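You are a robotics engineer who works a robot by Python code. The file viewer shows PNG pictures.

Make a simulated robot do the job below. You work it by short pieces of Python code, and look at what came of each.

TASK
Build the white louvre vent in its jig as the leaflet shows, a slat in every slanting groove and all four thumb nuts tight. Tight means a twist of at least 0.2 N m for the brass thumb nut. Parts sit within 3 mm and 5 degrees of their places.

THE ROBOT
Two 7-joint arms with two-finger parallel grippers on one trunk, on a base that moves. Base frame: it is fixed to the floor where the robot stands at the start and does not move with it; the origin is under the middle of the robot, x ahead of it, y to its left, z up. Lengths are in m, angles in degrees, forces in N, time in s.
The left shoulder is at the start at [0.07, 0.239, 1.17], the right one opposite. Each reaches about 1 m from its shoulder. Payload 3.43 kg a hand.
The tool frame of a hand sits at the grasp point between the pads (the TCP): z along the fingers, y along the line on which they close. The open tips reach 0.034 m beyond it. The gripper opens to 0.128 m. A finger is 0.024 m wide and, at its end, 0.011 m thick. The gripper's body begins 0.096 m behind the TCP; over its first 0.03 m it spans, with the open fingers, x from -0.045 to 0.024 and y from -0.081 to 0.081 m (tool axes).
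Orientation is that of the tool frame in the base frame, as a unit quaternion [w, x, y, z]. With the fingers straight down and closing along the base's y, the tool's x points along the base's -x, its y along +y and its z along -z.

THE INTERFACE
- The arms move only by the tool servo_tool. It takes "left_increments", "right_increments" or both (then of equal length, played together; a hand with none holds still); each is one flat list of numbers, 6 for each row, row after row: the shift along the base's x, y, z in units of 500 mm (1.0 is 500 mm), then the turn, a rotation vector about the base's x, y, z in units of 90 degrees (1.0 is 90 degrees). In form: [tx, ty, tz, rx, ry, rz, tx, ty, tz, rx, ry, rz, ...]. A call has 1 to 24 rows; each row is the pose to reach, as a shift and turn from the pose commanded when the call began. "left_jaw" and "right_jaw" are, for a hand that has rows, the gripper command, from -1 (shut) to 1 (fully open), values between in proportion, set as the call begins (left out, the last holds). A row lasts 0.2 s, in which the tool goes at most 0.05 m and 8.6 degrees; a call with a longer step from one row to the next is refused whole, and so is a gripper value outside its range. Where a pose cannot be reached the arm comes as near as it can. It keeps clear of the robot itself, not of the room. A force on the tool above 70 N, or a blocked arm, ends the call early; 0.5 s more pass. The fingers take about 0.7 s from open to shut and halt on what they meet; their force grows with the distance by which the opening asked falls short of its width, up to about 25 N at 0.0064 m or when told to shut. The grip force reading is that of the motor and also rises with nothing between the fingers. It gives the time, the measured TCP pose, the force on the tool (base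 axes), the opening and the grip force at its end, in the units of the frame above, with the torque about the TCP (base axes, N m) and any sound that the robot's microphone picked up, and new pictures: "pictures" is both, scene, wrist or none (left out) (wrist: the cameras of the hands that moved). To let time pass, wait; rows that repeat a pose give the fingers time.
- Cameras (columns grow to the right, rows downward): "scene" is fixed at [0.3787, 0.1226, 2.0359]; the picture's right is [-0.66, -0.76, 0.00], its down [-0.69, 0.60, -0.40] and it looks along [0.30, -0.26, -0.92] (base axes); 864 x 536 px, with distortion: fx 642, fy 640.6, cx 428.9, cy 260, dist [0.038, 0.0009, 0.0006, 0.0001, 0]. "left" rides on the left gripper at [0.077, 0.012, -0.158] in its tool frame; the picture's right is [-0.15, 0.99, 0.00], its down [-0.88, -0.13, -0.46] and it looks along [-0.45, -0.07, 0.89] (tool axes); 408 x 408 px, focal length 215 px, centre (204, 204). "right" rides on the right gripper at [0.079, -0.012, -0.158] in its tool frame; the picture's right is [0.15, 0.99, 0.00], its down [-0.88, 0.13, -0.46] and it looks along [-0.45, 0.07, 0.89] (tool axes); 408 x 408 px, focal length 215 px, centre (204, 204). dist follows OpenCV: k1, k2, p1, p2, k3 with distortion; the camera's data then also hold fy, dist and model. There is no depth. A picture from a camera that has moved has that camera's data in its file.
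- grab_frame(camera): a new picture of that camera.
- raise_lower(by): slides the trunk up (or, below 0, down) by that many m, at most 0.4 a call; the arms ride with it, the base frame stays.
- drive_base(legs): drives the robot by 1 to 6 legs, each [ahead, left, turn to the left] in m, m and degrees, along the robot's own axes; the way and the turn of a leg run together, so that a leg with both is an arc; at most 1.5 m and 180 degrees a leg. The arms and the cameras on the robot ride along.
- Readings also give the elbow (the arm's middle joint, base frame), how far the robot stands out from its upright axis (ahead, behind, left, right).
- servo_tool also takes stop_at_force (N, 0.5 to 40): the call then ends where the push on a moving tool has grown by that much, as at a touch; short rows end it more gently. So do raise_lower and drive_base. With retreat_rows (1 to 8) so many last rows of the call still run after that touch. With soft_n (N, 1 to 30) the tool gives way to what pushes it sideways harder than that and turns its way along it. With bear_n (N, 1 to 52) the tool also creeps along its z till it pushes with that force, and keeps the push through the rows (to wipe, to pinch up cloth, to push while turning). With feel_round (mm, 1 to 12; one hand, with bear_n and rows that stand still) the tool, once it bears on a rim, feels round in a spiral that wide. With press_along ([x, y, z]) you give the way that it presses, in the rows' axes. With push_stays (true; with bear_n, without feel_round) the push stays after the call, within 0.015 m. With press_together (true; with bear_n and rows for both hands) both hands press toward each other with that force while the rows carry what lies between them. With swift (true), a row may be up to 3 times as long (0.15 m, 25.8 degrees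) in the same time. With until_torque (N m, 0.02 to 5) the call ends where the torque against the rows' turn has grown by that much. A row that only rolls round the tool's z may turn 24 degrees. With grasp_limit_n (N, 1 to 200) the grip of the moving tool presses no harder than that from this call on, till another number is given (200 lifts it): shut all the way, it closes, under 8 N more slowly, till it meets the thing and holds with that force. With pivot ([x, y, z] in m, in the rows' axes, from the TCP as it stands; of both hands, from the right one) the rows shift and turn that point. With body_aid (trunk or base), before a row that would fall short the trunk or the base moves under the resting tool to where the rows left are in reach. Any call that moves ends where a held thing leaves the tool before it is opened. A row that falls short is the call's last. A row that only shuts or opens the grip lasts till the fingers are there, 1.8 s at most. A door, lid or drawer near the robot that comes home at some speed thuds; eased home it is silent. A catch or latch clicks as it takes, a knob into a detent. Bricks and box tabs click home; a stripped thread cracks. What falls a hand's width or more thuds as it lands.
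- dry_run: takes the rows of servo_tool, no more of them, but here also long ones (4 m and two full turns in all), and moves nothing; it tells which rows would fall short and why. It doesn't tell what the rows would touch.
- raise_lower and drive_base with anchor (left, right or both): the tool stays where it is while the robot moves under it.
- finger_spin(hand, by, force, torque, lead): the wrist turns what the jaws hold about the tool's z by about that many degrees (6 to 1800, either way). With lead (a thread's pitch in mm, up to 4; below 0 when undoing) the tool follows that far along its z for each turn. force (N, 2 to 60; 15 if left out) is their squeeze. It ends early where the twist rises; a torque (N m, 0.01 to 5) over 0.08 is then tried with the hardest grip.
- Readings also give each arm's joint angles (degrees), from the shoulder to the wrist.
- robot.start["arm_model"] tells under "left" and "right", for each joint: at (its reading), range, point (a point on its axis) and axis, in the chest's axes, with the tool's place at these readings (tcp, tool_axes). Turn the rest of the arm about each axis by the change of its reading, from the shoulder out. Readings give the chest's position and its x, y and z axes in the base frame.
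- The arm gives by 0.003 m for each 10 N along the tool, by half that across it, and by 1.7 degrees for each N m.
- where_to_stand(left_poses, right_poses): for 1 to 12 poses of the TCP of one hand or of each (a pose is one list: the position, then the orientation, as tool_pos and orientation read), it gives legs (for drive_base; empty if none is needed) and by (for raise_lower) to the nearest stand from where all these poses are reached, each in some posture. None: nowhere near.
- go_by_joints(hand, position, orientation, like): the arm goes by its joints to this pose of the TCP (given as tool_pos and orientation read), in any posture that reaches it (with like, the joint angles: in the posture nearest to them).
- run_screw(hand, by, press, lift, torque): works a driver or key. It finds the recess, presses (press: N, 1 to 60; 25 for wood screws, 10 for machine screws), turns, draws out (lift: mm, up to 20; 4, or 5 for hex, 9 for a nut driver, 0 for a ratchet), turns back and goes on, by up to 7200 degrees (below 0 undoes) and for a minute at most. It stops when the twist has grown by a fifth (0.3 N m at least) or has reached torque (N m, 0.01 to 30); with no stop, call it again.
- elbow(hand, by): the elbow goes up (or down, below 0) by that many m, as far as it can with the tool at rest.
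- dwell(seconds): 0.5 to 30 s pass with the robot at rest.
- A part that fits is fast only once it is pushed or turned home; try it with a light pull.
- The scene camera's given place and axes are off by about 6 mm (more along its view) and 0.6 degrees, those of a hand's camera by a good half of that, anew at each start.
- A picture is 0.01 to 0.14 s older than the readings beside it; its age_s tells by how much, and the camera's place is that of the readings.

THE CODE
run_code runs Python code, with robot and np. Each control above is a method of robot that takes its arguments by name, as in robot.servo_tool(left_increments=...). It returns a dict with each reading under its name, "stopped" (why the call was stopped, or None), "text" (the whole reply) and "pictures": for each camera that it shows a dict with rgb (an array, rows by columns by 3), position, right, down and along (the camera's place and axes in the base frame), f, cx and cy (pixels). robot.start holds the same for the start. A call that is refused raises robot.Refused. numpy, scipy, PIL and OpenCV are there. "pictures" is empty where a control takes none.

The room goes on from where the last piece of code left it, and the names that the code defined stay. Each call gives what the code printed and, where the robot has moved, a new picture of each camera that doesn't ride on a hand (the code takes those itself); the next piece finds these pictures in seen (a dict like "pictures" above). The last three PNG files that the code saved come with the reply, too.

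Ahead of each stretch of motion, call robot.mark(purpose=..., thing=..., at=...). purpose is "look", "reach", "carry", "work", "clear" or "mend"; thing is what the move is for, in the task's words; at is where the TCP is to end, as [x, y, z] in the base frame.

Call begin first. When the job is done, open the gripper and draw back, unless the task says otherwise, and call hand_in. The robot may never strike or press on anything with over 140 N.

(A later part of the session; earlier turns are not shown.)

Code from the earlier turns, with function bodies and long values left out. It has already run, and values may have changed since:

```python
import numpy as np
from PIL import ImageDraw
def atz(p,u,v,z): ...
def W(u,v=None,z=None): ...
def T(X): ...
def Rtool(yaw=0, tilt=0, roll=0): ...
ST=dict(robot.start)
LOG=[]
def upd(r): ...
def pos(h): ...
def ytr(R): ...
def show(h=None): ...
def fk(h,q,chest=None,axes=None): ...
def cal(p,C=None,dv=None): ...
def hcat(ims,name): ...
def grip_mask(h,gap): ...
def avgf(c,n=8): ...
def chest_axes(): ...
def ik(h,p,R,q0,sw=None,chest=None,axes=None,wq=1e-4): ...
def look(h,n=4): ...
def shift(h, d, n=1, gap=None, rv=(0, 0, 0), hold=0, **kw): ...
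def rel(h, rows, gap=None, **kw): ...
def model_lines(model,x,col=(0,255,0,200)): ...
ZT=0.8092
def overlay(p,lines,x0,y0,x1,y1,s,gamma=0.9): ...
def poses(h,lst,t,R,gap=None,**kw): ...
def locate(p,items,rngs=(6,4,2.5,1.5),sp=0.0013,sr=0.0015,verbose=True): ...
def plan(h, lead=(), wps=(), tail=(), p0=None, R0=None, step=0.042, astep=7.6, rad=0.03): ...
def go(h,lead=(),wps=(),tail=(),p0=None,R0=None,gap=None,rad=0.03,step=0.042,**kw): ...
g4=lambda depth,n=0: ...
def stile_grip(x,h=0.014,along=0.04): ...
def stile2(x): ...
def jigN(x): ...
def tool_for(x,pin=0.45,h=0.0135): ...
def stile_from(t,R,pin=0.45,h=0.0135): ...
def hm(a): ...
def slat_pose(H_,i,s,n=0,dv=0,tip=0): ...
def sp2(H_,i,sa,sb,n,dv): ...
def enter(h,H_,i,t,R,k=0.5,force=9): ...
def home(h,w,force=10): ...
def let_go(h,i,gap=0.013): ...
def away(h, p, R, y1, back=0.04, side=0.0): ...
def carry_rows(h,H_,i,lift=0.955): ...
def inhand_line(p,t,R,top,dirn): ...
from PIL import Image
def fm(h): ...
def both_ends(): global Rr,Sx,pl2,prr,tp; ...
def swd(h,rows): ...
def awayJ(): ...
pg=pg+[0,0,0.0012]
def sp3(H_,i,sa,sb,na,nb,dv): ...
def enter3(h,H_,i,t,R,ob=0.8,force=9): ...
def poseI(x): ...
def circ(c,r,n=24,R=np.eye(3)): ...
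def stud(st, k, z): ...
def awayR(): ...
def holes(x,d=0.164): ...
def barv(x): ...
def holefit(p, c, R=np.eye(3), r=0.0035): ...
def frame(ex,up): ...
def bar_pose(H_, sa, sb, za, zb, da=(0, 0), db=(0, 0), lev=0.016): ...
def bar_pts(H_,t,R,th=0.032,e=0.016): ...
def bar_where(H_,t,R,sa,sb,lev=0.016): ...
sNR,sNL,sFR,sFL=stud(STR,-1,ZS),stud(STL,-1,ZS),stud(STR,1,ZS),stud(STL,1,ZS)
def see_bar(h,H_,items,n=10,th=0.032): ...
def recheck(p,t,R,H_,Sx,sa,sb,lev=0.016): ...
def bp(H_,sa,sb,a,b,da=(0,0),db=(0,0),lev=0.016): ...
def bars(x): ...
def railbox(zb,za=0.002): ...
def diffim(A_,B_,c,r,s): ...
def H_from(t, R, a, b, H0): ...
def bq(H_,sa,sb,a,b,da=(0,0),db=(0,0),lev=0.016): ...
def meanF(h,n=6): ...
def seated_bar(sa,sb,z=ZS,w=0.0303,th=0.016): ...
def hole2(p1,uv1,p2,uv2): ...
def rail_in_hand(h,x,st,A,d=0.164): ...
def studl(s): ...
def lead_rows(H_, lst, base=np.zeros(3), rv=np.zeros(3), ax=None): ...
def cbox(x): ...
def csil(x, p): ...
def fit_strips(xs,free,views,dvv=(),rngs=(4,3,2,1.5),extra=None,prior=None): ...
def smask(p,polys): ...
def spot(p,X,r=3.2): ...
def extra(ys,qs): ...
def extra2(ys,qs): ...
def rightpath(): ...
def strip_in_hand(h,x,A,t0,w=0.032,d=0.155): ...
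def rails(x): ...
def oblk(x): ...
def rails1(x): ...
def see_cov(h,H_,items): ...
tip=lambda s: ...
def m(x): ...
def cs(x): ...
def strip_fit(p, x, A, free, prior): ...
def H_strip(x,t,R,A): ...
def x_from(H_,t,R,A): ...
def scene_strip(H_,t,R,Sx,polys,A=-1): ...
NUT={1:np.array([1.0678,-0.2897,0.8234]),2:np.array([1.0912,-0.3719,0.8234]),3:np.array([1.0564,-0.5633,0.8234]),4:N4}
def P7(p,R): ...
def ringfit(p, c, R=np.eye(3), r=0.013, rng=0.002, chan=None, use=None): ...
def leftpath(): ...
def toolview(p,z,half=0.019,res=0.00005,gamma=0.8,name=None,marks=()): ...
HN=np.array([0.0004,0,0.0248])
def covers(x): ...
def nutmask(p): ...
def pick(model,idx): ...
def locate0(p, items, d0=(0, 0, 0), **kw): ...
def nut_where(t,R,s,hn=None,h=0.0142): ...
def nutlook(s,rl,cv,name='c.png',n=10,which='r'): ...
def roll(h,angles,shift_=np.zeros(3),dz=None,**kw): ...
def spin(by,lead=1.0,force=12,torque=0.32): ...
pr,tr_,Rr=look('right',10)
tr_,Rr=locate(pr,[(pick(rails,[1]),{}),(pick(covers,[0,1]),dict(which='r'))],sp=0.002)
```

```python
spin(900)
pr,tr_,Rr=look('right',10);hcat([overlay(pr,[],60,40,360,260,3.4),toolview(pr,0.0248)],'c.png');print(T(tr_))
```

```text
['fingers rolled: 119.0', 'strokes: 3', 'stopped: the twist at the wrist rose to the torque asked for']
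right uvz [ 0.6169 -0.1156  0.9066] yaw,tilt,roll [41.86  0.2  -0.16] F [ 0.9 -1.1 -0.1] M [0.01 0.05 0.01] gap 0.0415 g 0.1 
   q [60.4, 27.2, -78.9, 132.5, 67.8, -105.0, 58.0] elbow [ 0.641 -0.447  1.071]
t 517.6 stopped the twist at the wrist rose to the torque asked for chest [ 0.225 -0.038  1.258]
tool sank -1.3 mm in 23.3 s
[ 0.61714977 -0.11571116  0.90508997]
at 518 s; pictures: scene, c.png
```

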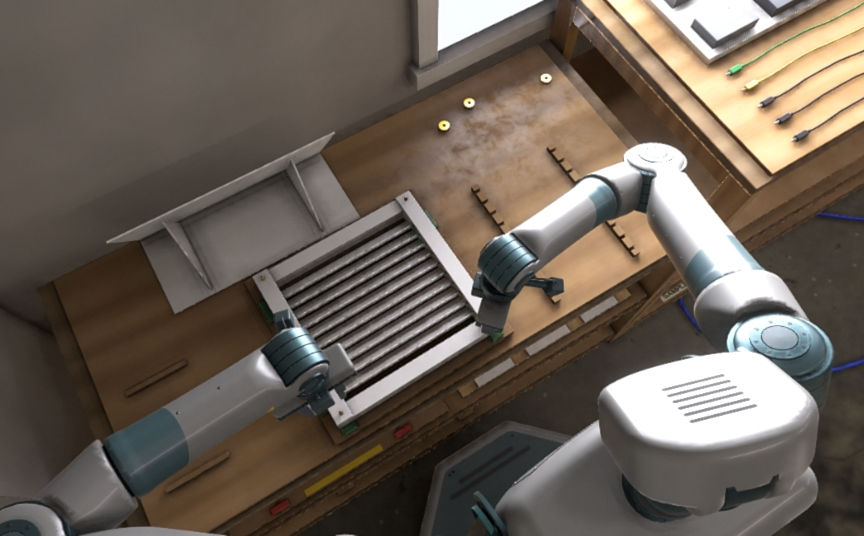

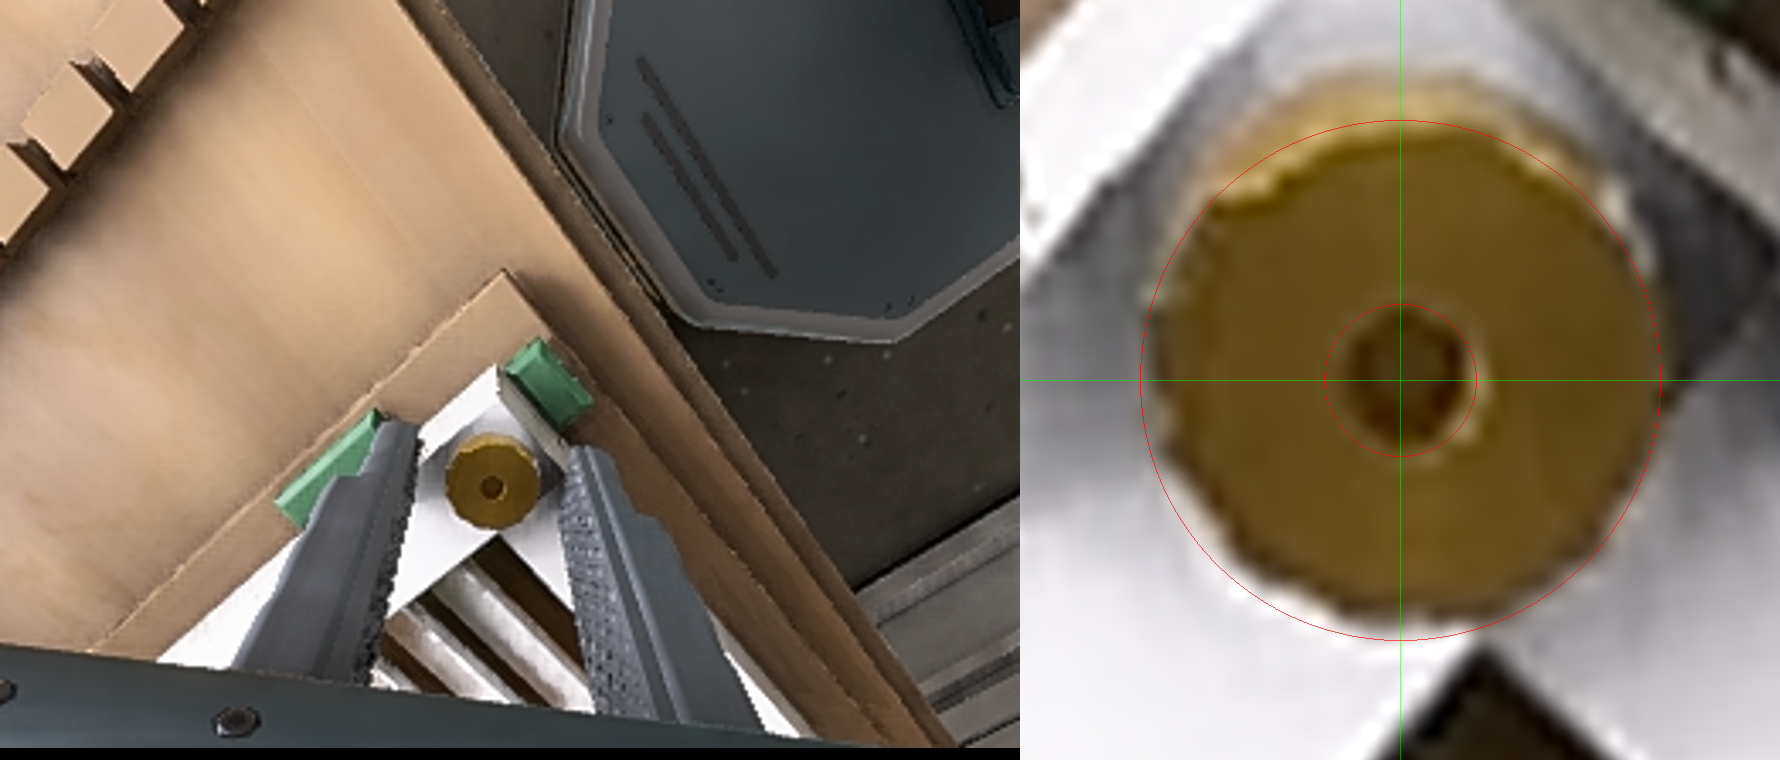

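```python
robot.mark(purpose='clear',thing='first thumb nut',at=list(W(T(pos('right'))+[0,0,0.06])))
rel('right',[((0,0,k),(0,0,0)) for k in(0.006,0.02,0.04,0.06)]);show('right')
Sx=avgf('scene',6);SXN1=Sx
robot.mark(purpose='reach',thing='second thumb nut',at=list(W(NUT[1]+[0,0,0.025])))
r=upd(robot.drive_base(legs=[[-0.039,-0.0835,35]]));print([l for l in r['text'].split('\n') if not any(l.startswith(x) for x in('left_','right_'))])
show('left');show('right');print(T(fk('right',ST['right_joint angles'],None,chest_axes())[2][1]))
```

```text
right uvz [ 0.6186 -0.1166  0.9645] yaw,tilt,roll [41.86  0.31 -0.11] F [ 0.7 -0.4  0.1] M [0. 0. 0.] gap 0.0415 g 0.0 
   q [74.6, 27.6, -83.9, 134.9, 79.1, -98.9, 64.0] elbow [ 0.674 -0.448  1.159]
t 519.1 stopped None chest [ 0.225 -0.038  1.258]
['clock: 521.0', 'trunk travel left (down, up): [-0.739, 0.201]', 'robot x, y, heading: [0.1861, -0.1592, 26.1]', 'stands out: [0.529, 0.299, 0.661, 0.477]', 'chest position: [0.1887, -0.1619, 1.2588]', 'chest axes: [[0.8975, 0.441, -0.0034], [-0.441, 0.8975, -0.0007], [0.0027, 0.0021, 1.0]]']
left uvz [0.3818 0.3178 0.984 ] yaw,tilt,roll [-142.89    0.11    0.05] F [ 0.1 -0.9  0.1] M [0.01 0.   0.02] gap 0.0469 g 0.1 
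   q [100.9, 57.2, -111.3, 140.9, -96.0, 77.8, 84.4] elbow [0.131 0.532 1.296]
t 521.0 stopped None chest [ 0.213 -0.128  1.259]
right uvz [0.5779 0.039  0.9637] yaw,tilt,roll [77.68  0.16 -0.  ] F [-0.5  0.9  0.4] M [-0.01  0.02 -0.01] gap 0.0415 g 0.1 
   q [74.6, 27.5, -83.9, 134.7, 79.2, -98.9, 63.9] elbow [ 0.816 -0.194  1.157]
t 521.0 stopped None chest [ 0.213 -0.128  1.259]
[ 0.4055979  -0.28154322  1.25983324]
at 521 s; pictures: scene
```

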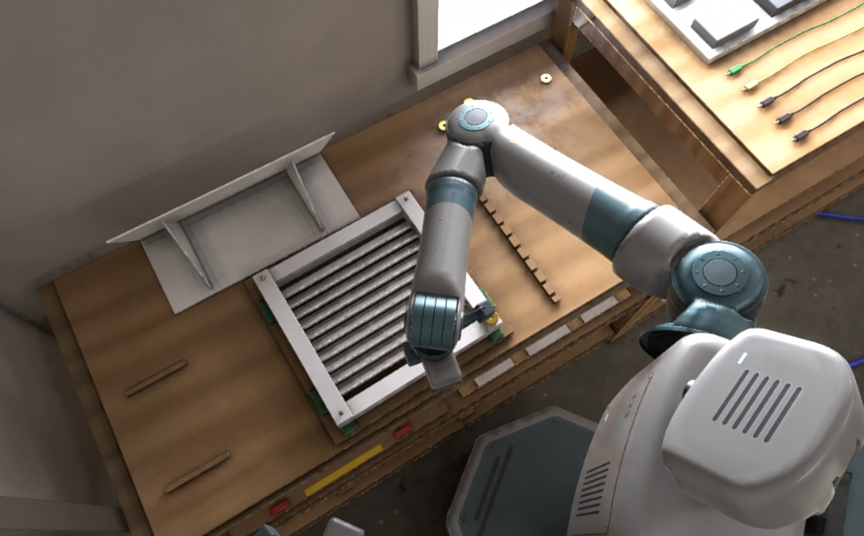

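```python
R0N=Rtool(0)
w=[(np.array([0.74,-0.11,0.96]),Rtool(52)),(np.array([0.90,-0.235,0.95]),Rtool(24)),(NUT[1]+[-0.025,0.003,0.095],Rtool(2)),(NUT[1]+[0,0,0.07],R0N)]
rows=plan('right',(),w,());q=np.array(ST['right_joint angles']);print(len(rows),swd('right',rows))
for p_,R_ in rows[1::3]+rows[-1:]+[(W(NUT[1]+[0,0,0.025]),R0N)]:
    q,e,el=ik('right',p_,R_,q);print(T(p_).round(3),e,el,q)
go('right',(),w);show('right')
pr,tr_,Rr=look('right',12);print(T(tr_),ytr(Rr));Sx=avgf('scene',6)
hcat([overlay(pr,[(circ(NUT[k],0.013),(255,0,0,160)) for k in(1,2,3)],0,0,408,290,3),overlay(Sx,[],400,20,600,180,4)],'c.png')
```

```text
16 [0.361 0.358 0.359 0.365 0.375 0.389 0.408 0.431 0.458 0.483 0.513 0.55  0.589 0.624 0.658 0.675]
[ 0.636 -0.015  0.962] 0.0 [ 0.825 -0.293  1.167] [ 73.4  40.6 -82.5 135.9  78.9 -96.5  61.2]
[ 0.726 -0.097  0.96 ] 0.0 [ 0.805 -0.425  1.191] [ 72.2  58.8 -80.4 132.9  79.7 -92.   54.7]
[ 0.817 -0.17   0.955] 0.0 [ 0.77  -0.504  1.211] [ 71.2  70.6 -79.2 122.8  81.2 -87.4  48.9]
[ 0.911 -0.238  0.947] 0.0 [ 0.751 -0.534  1.221] [ 70.4  75.4 -78.6 107.1  83.3 -84.3  44.8]
[ 1.022 -0.279  0.923] 0.0 [ 0.771 -0.501  1.207] [ 70.1  70.  -78.2  81.7  84.5 -82.3  41.9]
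[ 1.068 -0.29   0.893] 0.0 [ 0.787 -0.467  1.191] [ 69.   64.7 -78.4  67.3  84.8 -79.9  37.9]
[ 1.068 -0.29   0.848] 0.0 [ 0.788 -0.457  1.173] [ 65.3  62.7 -79.1  64.   84.9 -75.3  36.6]
right uvz [ 1.0673 -0.2909  0.8929] yaw,tilt,roll [-0.06  0.1   0.12] F [-0.8  1.  -0.4] M [ 0.02  0.03 -0.01] gap 0.0415 g 0.0 
   q [68.2, 65.9, -76.6, 69.6, 84.0, -80.5, 39.1] elbow [ 0.785 -0.477  1.188]
t 525.9 stopped None chest [ 0.214 -0.129  1.257]
[ 1.0673062  -0.28963291  0.89405171] [0.02 0.09 0.11]
at 526 s; pictures: scene
```

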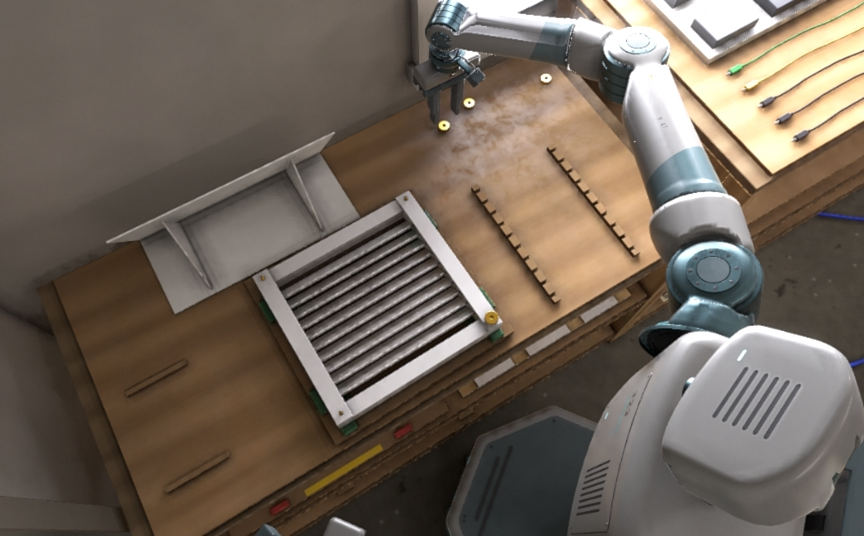

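```python
hcat([overlay(pr,[(circ(NUT[k],0.013),(255,0,0,160)) for k in(1,2,3)],0,60,408,290,3),overlay(Sx,[],400,20,560,160,4.5)],'d.png')
PN1=pr
# the sill's front corner, from the scene picture before the hand came
overlay(SXN1,[],400,30,500,140,9,0.8).save('c.png')
```

```text
at 526 s; pictures: d.png, c.png
```

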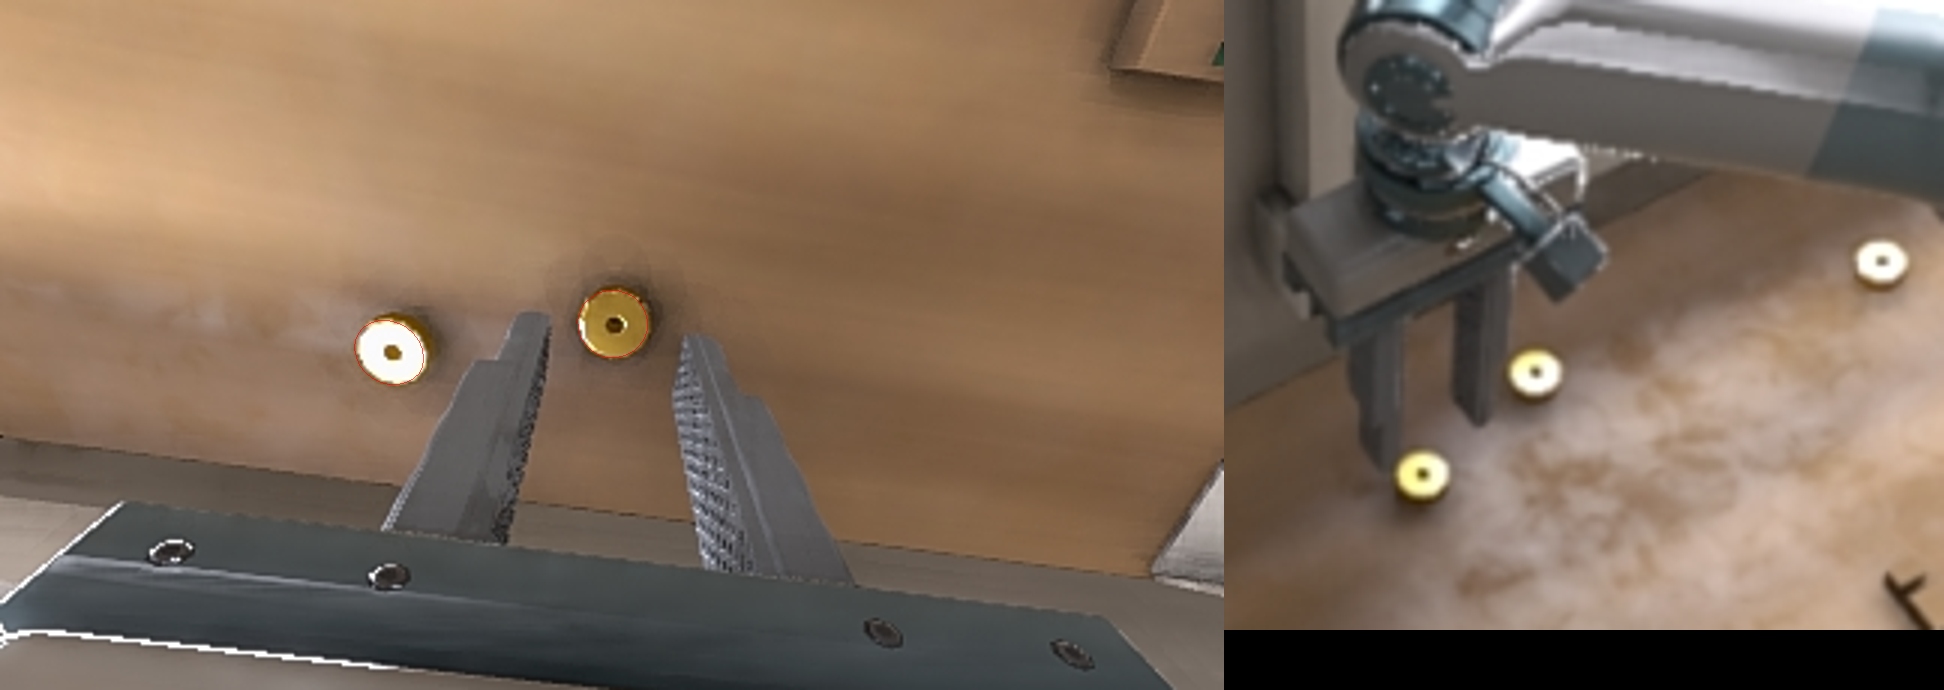

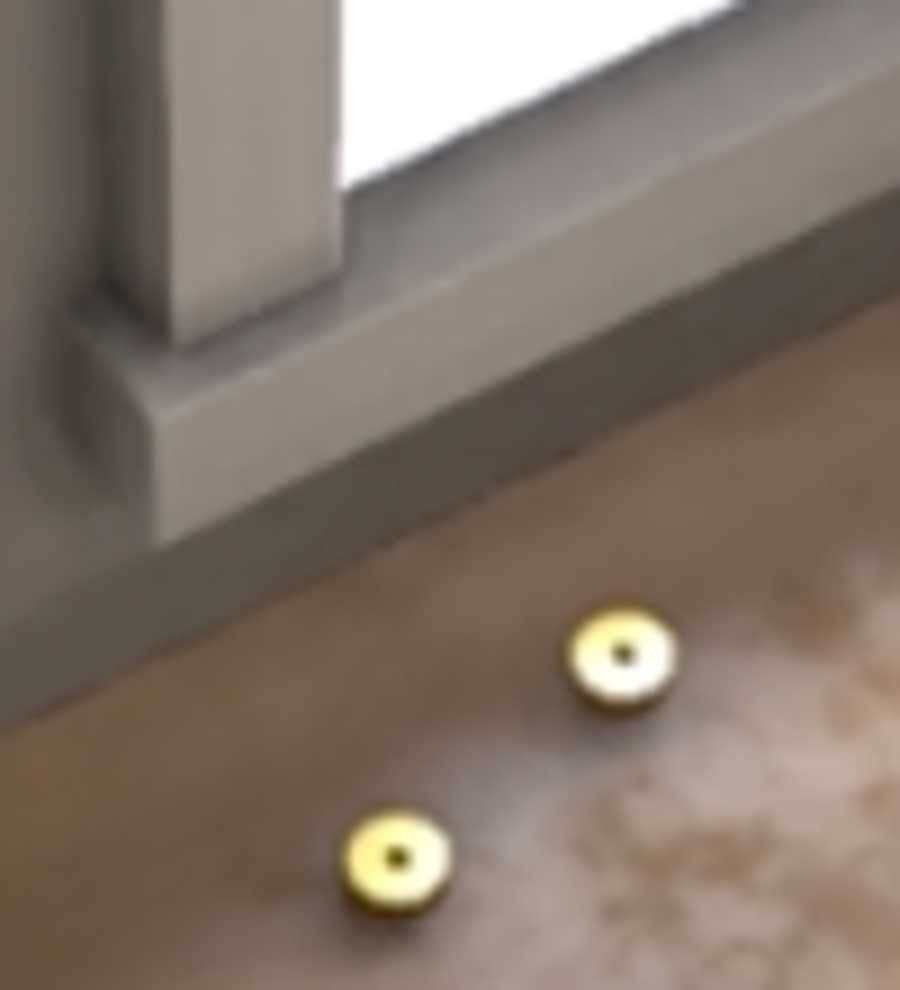

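```python
q=cal(SXN1)
for z in(0.90,0.92,0.94,0.96,0.98):print(z,'front',T(atz(q,416.5,76.2,z)).round(3),'back',T(atz(q,408.5,65,z)).round(3),'low front',T(atz(q,417.3,90.3,z-0.045)).round(3))
qh=cal(PN1)
for z in(0.79,0.8,ZT):print(z,'board edge',T(atz(qh,0,60+437/3,z)).round(3),T(atz(qh,1150/3,60+580/3,z)).round(3),'wall foot',T(atz(qh,0,60+492/3,z)).round(3),T(atz(qh,1100/3,60+612/3,z)).round(3),'scene wall foot',T(atz(q,400,30+632/9,z)).round(3))
hcat([toolview(PN1,T(tr_)[2]-0.8234)],'c.png')
```

```text
0.9 front [ 1.162 -0.276  0.9  ] back [ 1.198 -0.277  0.9  ] low front [ 1.16  -0.276  0.855]
0.92 front [ 1.148 -0.268  0.92 ] back [ 1.183 -0.269  0.92 ] low front [ 1.146 -0.268  0.875]
0.94 front [ 1.134 -0.26   0.94 ] back [ 1.168 -0.261  0.94 ] low front [ 1.132 -0.26   0.895]
0.96 front [ 1.119 -0.252  0.96 ] back [ 1.153 -0.252  0.96 ] low front [ 1.118 -0.252  0.915]
0.98 front [ 1.105 -0.244  0.98 ] back [ 1.138 -0.244  0.98 ] low front [ 1.105 -0.245  0.935]
0.79 board edge [ 1.174 -0.561  0.79 ] [1.176 0.012 0.79 ] wall foot [ 1.206 -0.57   0.79 ] [ 1.201 -0.003  0.79 ] scene wall foot [ 1.201 -0.251  0.79 ]
0.8 board edge [ 1.167 -0.551  0.8  ] [ 1.169 -0.     0.8  ] wall foot [ 1.198 -0.56   0.8  ] [ 1.193 -0.014  0.8  ] scene wall foot [ 1.194 -0.248  0.8  ]
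0.8092 board edge [ 1.161 -0.542  0.809] [ 1.163 -0.011  0.809] wall foot [ 1.19  -0.55   0.809] [ 1.186 -0.025  0.809] scene wall foot [ 1.188 -0.244  0.809]
at 526 s; pictures: c.png
```

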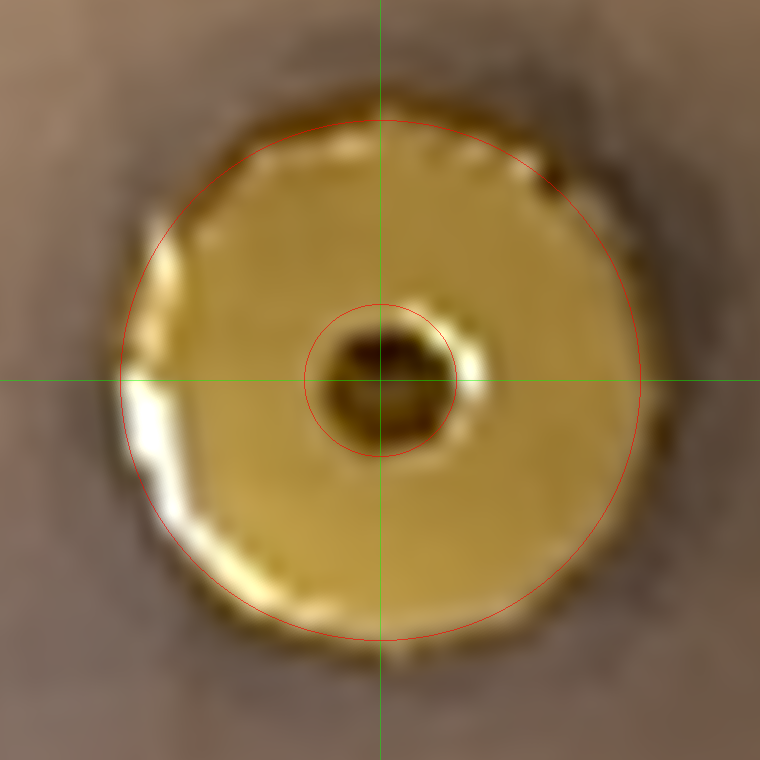

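```python
import inspect
print(pos('right'), tr_, NUT, R0N, HN)
try: print(pg)
except Exception as e: print(e)
```

```text
[ 1.003  -0.4666  0.8929] [ 1.00324736 -0.46532192  0.89405171] {1: array([ 1.0678, -0.2897,  0.8234]), 2: array([ 1.0912, -0.3719,  0.8234]), 3: array([ 1.0564, -0.5633,  0.8234]), 4: array([ 0.6142, -0.5343,  0.8234])} [[-0.98570347  0.16848938  0.        ]
 [ 0.16848938  0.98570347  0.        ]
 [ 0.          0.         -1.        ]] [0.0004 0.     0.0248]
[ 0.5789533  -0.46107664  0.8622    ]
at 526 s; pictures: none, as the robot has not moved
```

```python
t_=T(tr_);print(t_,ytr(Rr))
# nut position from the located pose
dz=t_[2]-0.8234
pn=T(tr_+Rr@np.array([-0.0003,0.0007,dz]));print(pn)
pg=np.array([pn[0],pn[1],0.8482]);pg[:2]-=T(R0N@np.array([0.0004,0,0]))[:2]
print(pg)
robot.mark(purpose='reach',thing='second thumb nut',at=list(W(pg)))
poses('right',[(pg+(t_-pg)*[g,g,f],R0N) for g,f in((0.4,0.65),(0,0.33),(0,0.1),(0,0))],tr_,Rr)
show('right')
p,t,R=look('right',6)
hcat([Image.fromarray(p['rgb']).resize((760,760),Image.LANCZOS),toolview(p,0.0248)],'c.png')
```

```text
[ 1.0673062  -0.28963291  0.89405171] [0.02 0.09 0.11]
[ 1.06772215 -0.28879327  0.82340211]
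[ 1.06812215 -0.28879327  0.8482    ]
right uvz [ 1.0671 -0.2892  0.8471] yaw,tilt,roll [ 0.06 -0.32 -0.26] F [ 0.2 -0.2 -0.6] M [0.02 0.   0.02] gap 0.0415 g 0.0 
   q [64.3, 63.4, -76.7, 65.8, 83.6, -76.6, 37.7] elbow [ 0.789 -0.464  1.169]
t 527.2 stopped None chest [ 0.214 -0.129  1.257]
at 527 s; pictures: scene, c.png
```

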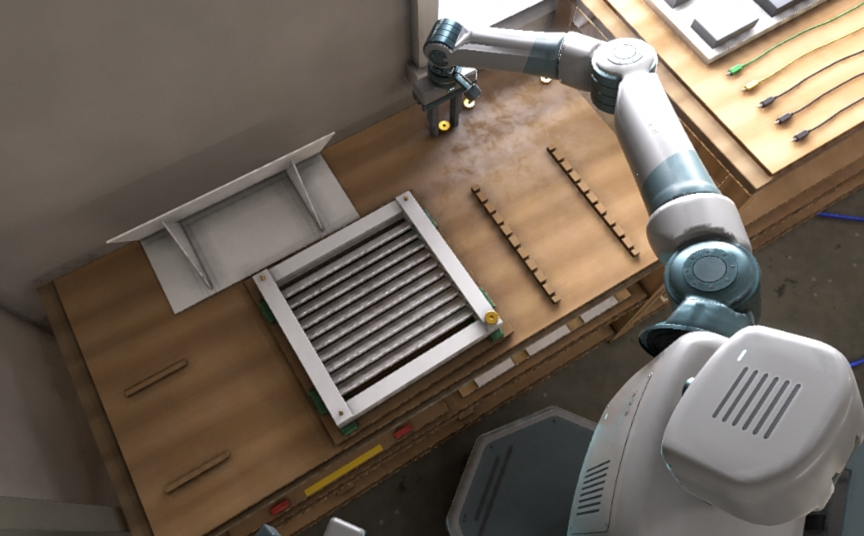

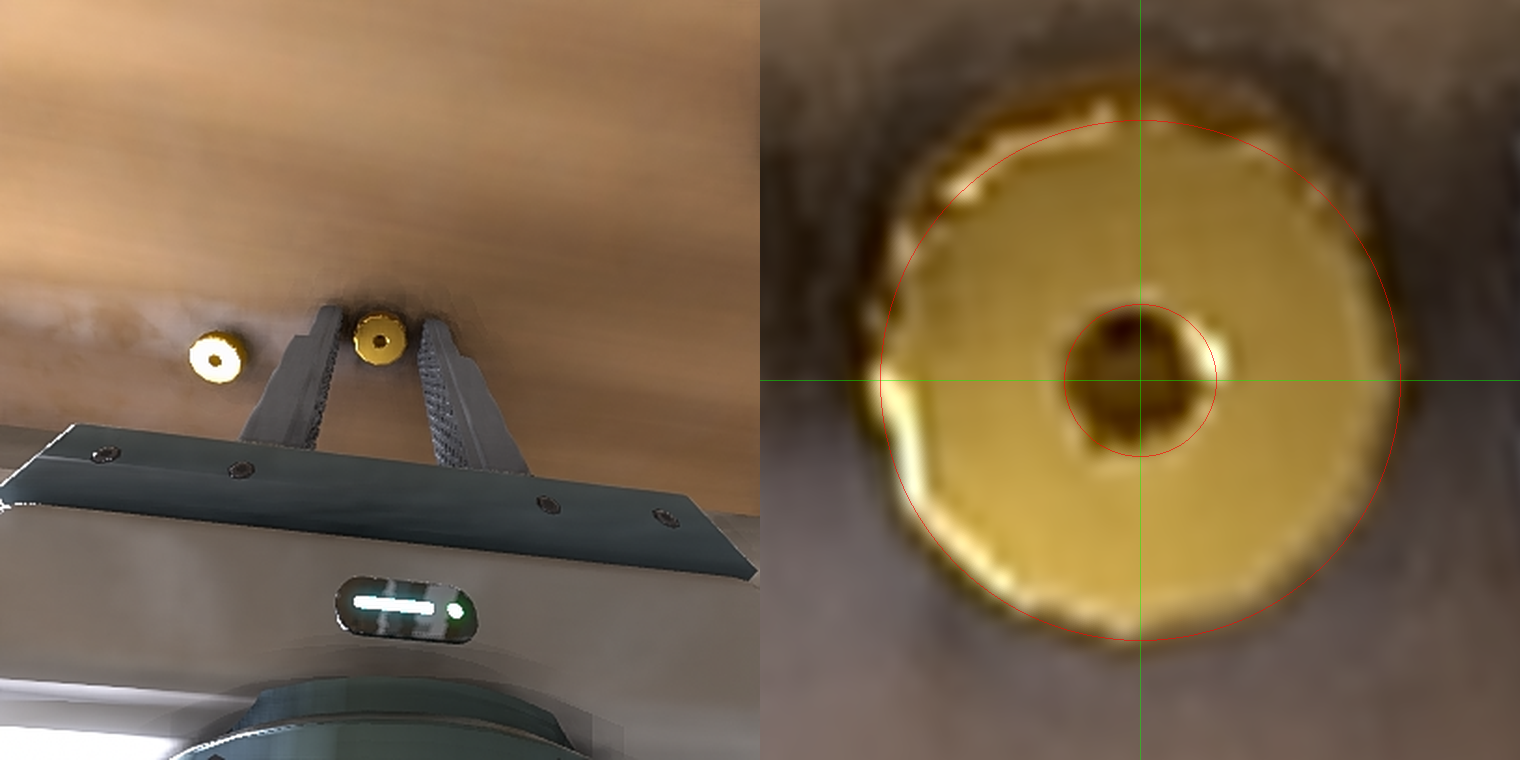

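```python
shift('right',(0,0,0),gap=0);show('right')
p,t,R=look('right',6);pl,tl,Rl=look('left',6);show('left')
S=avgf('scene',6)
hcat([toolview(p,0.0248),Image.fromarray(pl['rgb']).resize((760,760),Image.LANCZOS)],'c.png')
Image.fromarray(S['rgb'][100:330,90:420]).resize((1320,920),Image.LANCZOS).save('d.png')
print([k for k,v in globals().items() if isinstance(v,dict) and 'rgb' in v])
```

```text
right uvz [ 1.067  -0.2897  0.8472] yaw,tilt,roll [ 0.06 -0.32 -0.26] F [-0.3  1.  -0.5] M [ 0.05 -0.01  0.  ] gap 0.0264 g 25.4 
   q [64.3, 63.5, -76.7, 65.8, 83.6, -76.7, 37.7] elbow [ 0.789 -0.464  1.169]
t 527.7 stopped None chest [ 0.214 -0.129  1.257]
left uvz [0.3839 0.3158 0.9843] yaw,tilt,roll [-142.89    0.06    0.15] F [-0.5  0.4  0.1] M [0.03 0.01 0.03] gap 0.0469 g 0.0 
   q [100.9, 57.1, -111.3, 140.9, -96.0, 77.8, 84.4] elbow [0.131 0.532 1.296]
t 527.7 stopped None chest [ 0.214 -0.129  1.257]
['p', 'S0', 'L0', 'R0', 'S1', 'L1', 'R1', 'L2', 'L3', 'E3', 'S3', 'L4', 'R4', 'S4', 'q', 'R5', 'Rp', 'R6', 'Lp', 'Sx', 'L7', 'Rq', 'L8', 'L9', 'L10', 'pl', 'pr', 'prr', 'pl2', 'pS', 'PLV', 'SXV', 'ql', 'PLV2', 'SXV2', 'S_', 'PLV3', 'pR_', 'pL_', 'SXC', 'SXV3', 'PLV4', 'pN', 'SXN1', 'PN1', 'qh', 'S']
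at 528 s; pictures: scene, c.png, d.png
```

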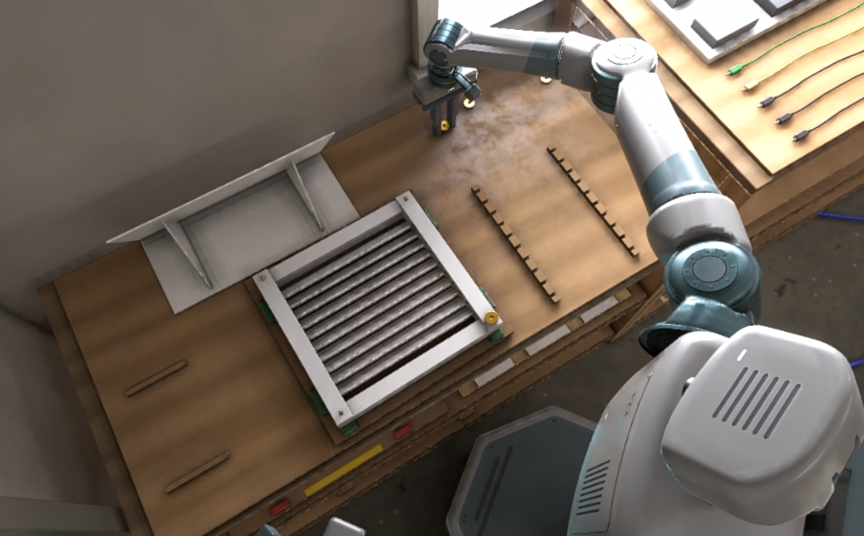

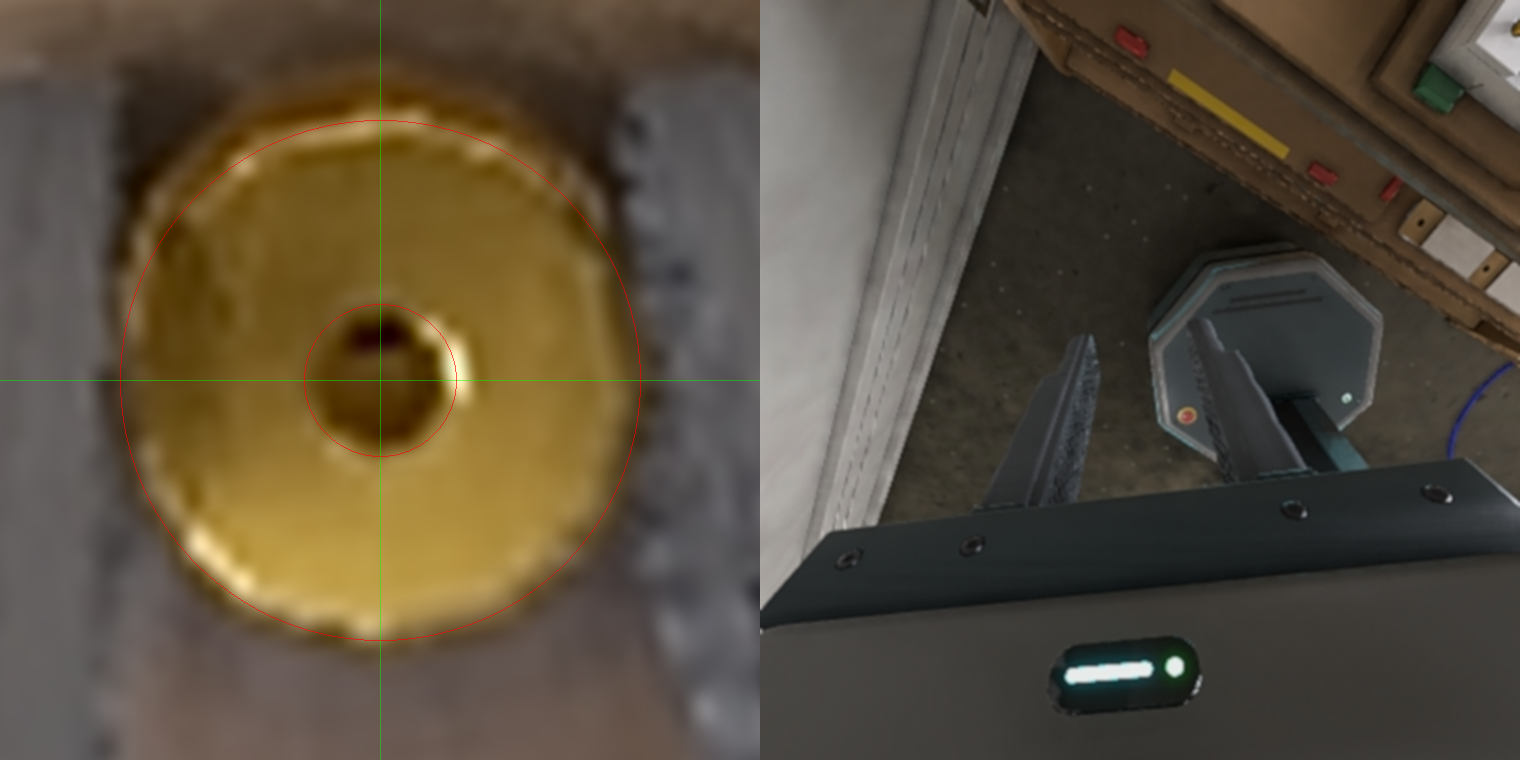

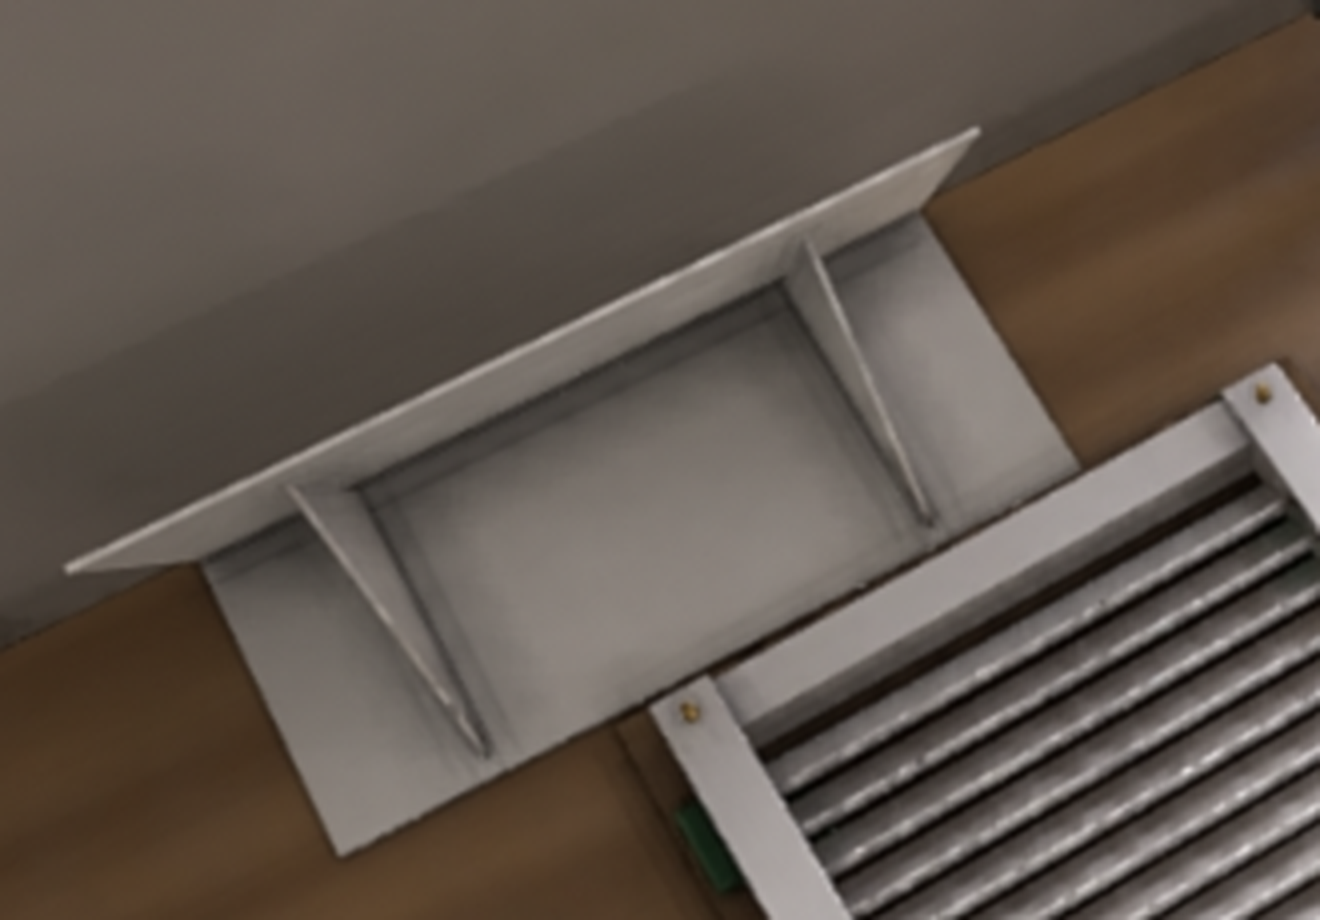

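```python
names=['L0','R0','L1','R1','L2','L3','E3','L4','R4','R5','Rp','R6','Lp','L7','Rq','L8','L9','L10','pl2','PLV','PLV2','PLV3','pR_','pL_','PLV4','pN','PN1','qh']
im=Image.new('RGB',(7*280,4*280))
for i,n in enumerate(names):
    q_=globals()[n];a=Image.fromarray(np.asarray(q_['rgb']).astype(np.uint8)).resize((280,280));ImageDraw.Draw(a).text((4,4),n,fill=(255,255,0));im.paste(a,((i%7)*280,(i//7)*280))
im.save('c.png')
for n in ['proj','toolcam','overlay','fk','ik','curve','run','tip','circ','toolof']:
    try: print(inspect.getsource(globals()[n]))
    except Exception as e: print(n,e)
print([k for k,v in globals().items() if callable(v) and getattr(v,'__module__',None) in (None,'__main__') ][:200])
```

```text
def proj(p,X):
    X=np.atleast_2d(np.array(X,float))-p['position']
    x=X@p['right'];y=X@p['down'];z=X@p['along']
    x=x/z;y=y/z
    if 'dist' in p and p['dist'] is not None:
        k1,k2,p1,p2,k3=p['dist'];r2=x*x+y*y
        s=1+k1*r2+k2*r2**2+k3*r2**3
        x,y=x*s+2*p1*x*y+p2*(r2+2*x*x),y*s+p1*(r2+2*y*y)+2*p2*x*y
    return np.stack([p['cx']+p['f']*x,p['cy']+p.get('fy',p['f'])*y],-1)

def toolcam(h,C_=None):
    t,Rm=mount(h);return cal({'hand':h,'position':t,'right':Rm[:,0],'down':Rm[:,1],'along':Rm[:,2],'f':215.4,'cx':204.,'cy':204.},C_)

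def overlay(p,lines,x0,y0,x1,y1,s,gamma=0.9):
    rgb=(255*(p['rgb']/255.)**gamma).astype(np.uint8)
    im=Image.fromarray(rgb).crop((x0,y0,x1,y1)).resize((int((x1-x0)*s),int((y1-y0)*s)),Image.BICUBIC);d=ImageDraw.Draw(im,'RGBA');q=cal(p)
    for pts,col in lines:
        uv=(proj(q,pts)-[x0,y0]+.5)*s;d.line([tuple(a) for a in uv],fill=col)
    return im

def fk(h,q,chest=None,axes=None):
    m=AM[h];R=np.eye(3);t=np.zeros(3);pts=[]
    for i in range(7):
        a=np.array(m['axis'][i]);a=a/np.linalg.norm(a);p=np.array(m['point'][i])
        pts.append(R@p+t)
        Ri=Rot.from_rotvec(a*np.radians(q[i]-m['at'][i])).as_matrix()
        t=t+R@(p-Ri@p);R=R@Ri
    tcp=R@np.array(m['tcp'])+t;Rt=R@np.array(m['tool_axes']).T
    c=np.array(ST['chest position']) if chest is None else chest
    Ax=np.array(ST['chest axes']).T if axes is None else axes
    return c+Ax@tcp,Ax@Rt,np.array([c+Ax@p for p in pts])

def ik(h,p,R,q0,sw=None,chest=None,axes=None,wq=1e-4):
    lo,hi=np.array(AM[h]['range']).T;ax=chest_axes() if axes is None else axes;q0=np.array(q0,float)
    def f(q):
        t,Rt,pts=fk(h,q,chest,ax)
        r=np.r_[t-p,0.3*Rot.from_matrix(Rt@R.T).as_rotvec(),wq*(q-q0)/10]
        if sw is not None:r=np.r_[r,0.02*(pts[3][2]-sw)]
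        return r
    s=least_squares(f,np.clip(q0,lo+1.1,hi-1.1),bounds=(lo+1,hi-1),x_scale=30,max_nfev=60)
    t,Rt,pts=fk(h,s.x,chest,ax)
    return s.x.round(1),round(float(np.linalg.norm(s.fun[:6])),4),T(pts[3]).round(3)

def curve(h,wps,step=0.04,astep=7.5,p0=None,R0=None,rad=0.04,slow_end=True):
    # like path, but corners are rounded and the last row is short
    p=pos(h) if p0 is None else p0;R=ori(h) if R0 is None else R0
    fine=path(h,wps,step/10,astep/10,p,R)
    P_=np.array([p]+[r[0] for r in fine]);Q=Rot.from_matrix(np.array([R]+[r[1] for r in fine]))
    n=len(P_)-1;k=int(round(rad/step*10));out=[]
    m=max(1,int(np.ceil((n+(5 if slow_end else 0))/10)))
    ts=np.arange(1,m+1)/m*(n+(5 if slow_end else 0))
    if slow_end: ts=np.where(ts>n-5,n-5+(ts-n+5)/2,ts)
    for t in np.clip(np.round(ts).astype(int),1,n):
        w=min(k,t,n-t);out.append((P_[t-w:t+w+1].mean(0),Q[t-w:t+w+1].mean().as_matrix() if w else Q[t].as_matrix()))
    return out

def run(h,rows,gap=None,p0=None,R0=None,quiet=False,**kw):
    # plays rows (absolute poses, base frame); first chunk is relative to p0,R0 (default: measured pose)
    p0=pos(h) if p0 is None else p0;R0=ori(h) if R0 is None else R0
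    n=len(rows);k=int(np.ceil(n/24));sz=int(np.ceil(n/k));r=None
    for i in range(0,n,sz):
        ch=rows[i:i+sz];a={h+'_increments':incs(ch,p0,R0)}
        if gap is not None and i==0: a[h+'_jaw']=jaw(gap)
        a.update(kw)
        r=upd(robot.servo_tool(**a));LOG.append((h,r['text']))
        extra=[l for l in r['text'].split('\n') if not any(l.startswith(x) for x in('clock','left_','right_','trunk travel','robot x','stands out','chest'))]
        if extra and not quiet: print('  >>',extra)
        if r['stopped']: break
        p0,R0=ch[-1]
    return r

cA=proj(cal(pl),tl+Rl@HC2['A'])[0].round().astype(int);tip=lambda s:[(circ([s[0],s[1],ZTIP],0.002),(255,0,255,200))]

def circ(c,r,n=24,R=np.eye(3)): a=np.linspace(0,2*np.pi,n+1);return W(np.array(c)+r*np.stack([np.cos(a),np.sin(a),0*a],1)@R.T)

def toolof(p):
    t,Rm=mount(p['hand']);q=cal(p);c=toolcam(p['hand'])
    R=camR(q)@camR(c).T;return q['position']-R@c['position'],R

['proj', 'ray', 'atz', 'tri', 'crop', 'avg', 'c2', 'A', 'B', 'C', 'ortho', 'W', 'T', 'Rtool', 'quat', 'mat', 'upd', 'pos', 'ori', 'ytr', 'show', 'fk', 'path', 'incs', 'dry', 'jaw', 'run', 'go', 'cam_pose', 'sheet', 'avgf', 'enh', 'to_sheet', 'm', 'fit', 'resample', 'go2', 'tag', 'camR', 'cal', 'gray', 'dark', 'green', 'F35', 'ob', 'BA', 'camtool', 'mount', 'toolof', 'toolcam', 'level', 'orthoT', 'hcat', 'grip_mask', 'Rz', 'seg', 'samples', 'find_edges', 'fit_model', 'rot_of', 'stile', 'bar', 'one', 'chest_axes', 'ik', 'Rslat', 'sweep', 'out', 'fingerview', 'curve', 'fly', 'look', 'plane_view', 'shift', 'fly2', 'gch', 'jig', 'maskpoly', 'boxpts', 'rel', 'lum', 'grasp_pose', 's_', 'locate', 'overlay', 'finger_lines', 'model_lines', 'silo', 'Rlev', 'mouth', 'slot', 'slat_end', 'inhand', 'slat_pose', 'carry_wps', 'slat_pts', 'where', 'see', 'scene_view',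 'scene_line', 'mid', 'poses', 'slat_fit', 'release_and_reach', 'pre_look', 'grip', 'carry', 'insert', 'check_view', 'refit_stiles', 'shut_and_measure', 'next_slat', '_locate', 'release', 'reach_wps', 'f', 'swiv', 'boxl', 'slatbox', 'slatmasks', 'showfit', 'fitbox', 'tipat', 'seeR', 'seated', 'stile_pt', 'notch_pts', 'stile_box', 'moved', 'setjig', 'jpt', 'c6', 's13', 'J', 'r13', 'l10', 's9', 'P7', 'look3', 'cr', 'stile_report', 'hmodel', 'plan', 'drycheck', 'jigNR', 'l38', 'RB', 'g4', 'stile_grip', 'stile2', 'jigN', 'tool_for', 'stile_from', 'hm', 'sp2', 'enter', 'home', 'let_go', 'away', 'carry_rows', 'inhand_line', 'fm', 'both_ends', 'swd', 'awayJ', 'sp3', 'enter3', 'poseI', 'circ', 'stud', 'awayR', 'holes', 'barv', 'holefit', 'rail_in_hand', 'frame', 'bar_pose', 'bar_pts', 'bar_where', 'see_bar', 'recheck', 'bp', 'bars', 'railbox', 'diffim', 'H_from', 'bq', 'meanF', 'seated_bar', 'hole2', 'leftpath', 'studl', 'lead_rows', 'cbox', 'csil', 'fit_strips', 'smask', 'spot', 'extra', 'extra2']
at 528 s; pictures: c.png
```

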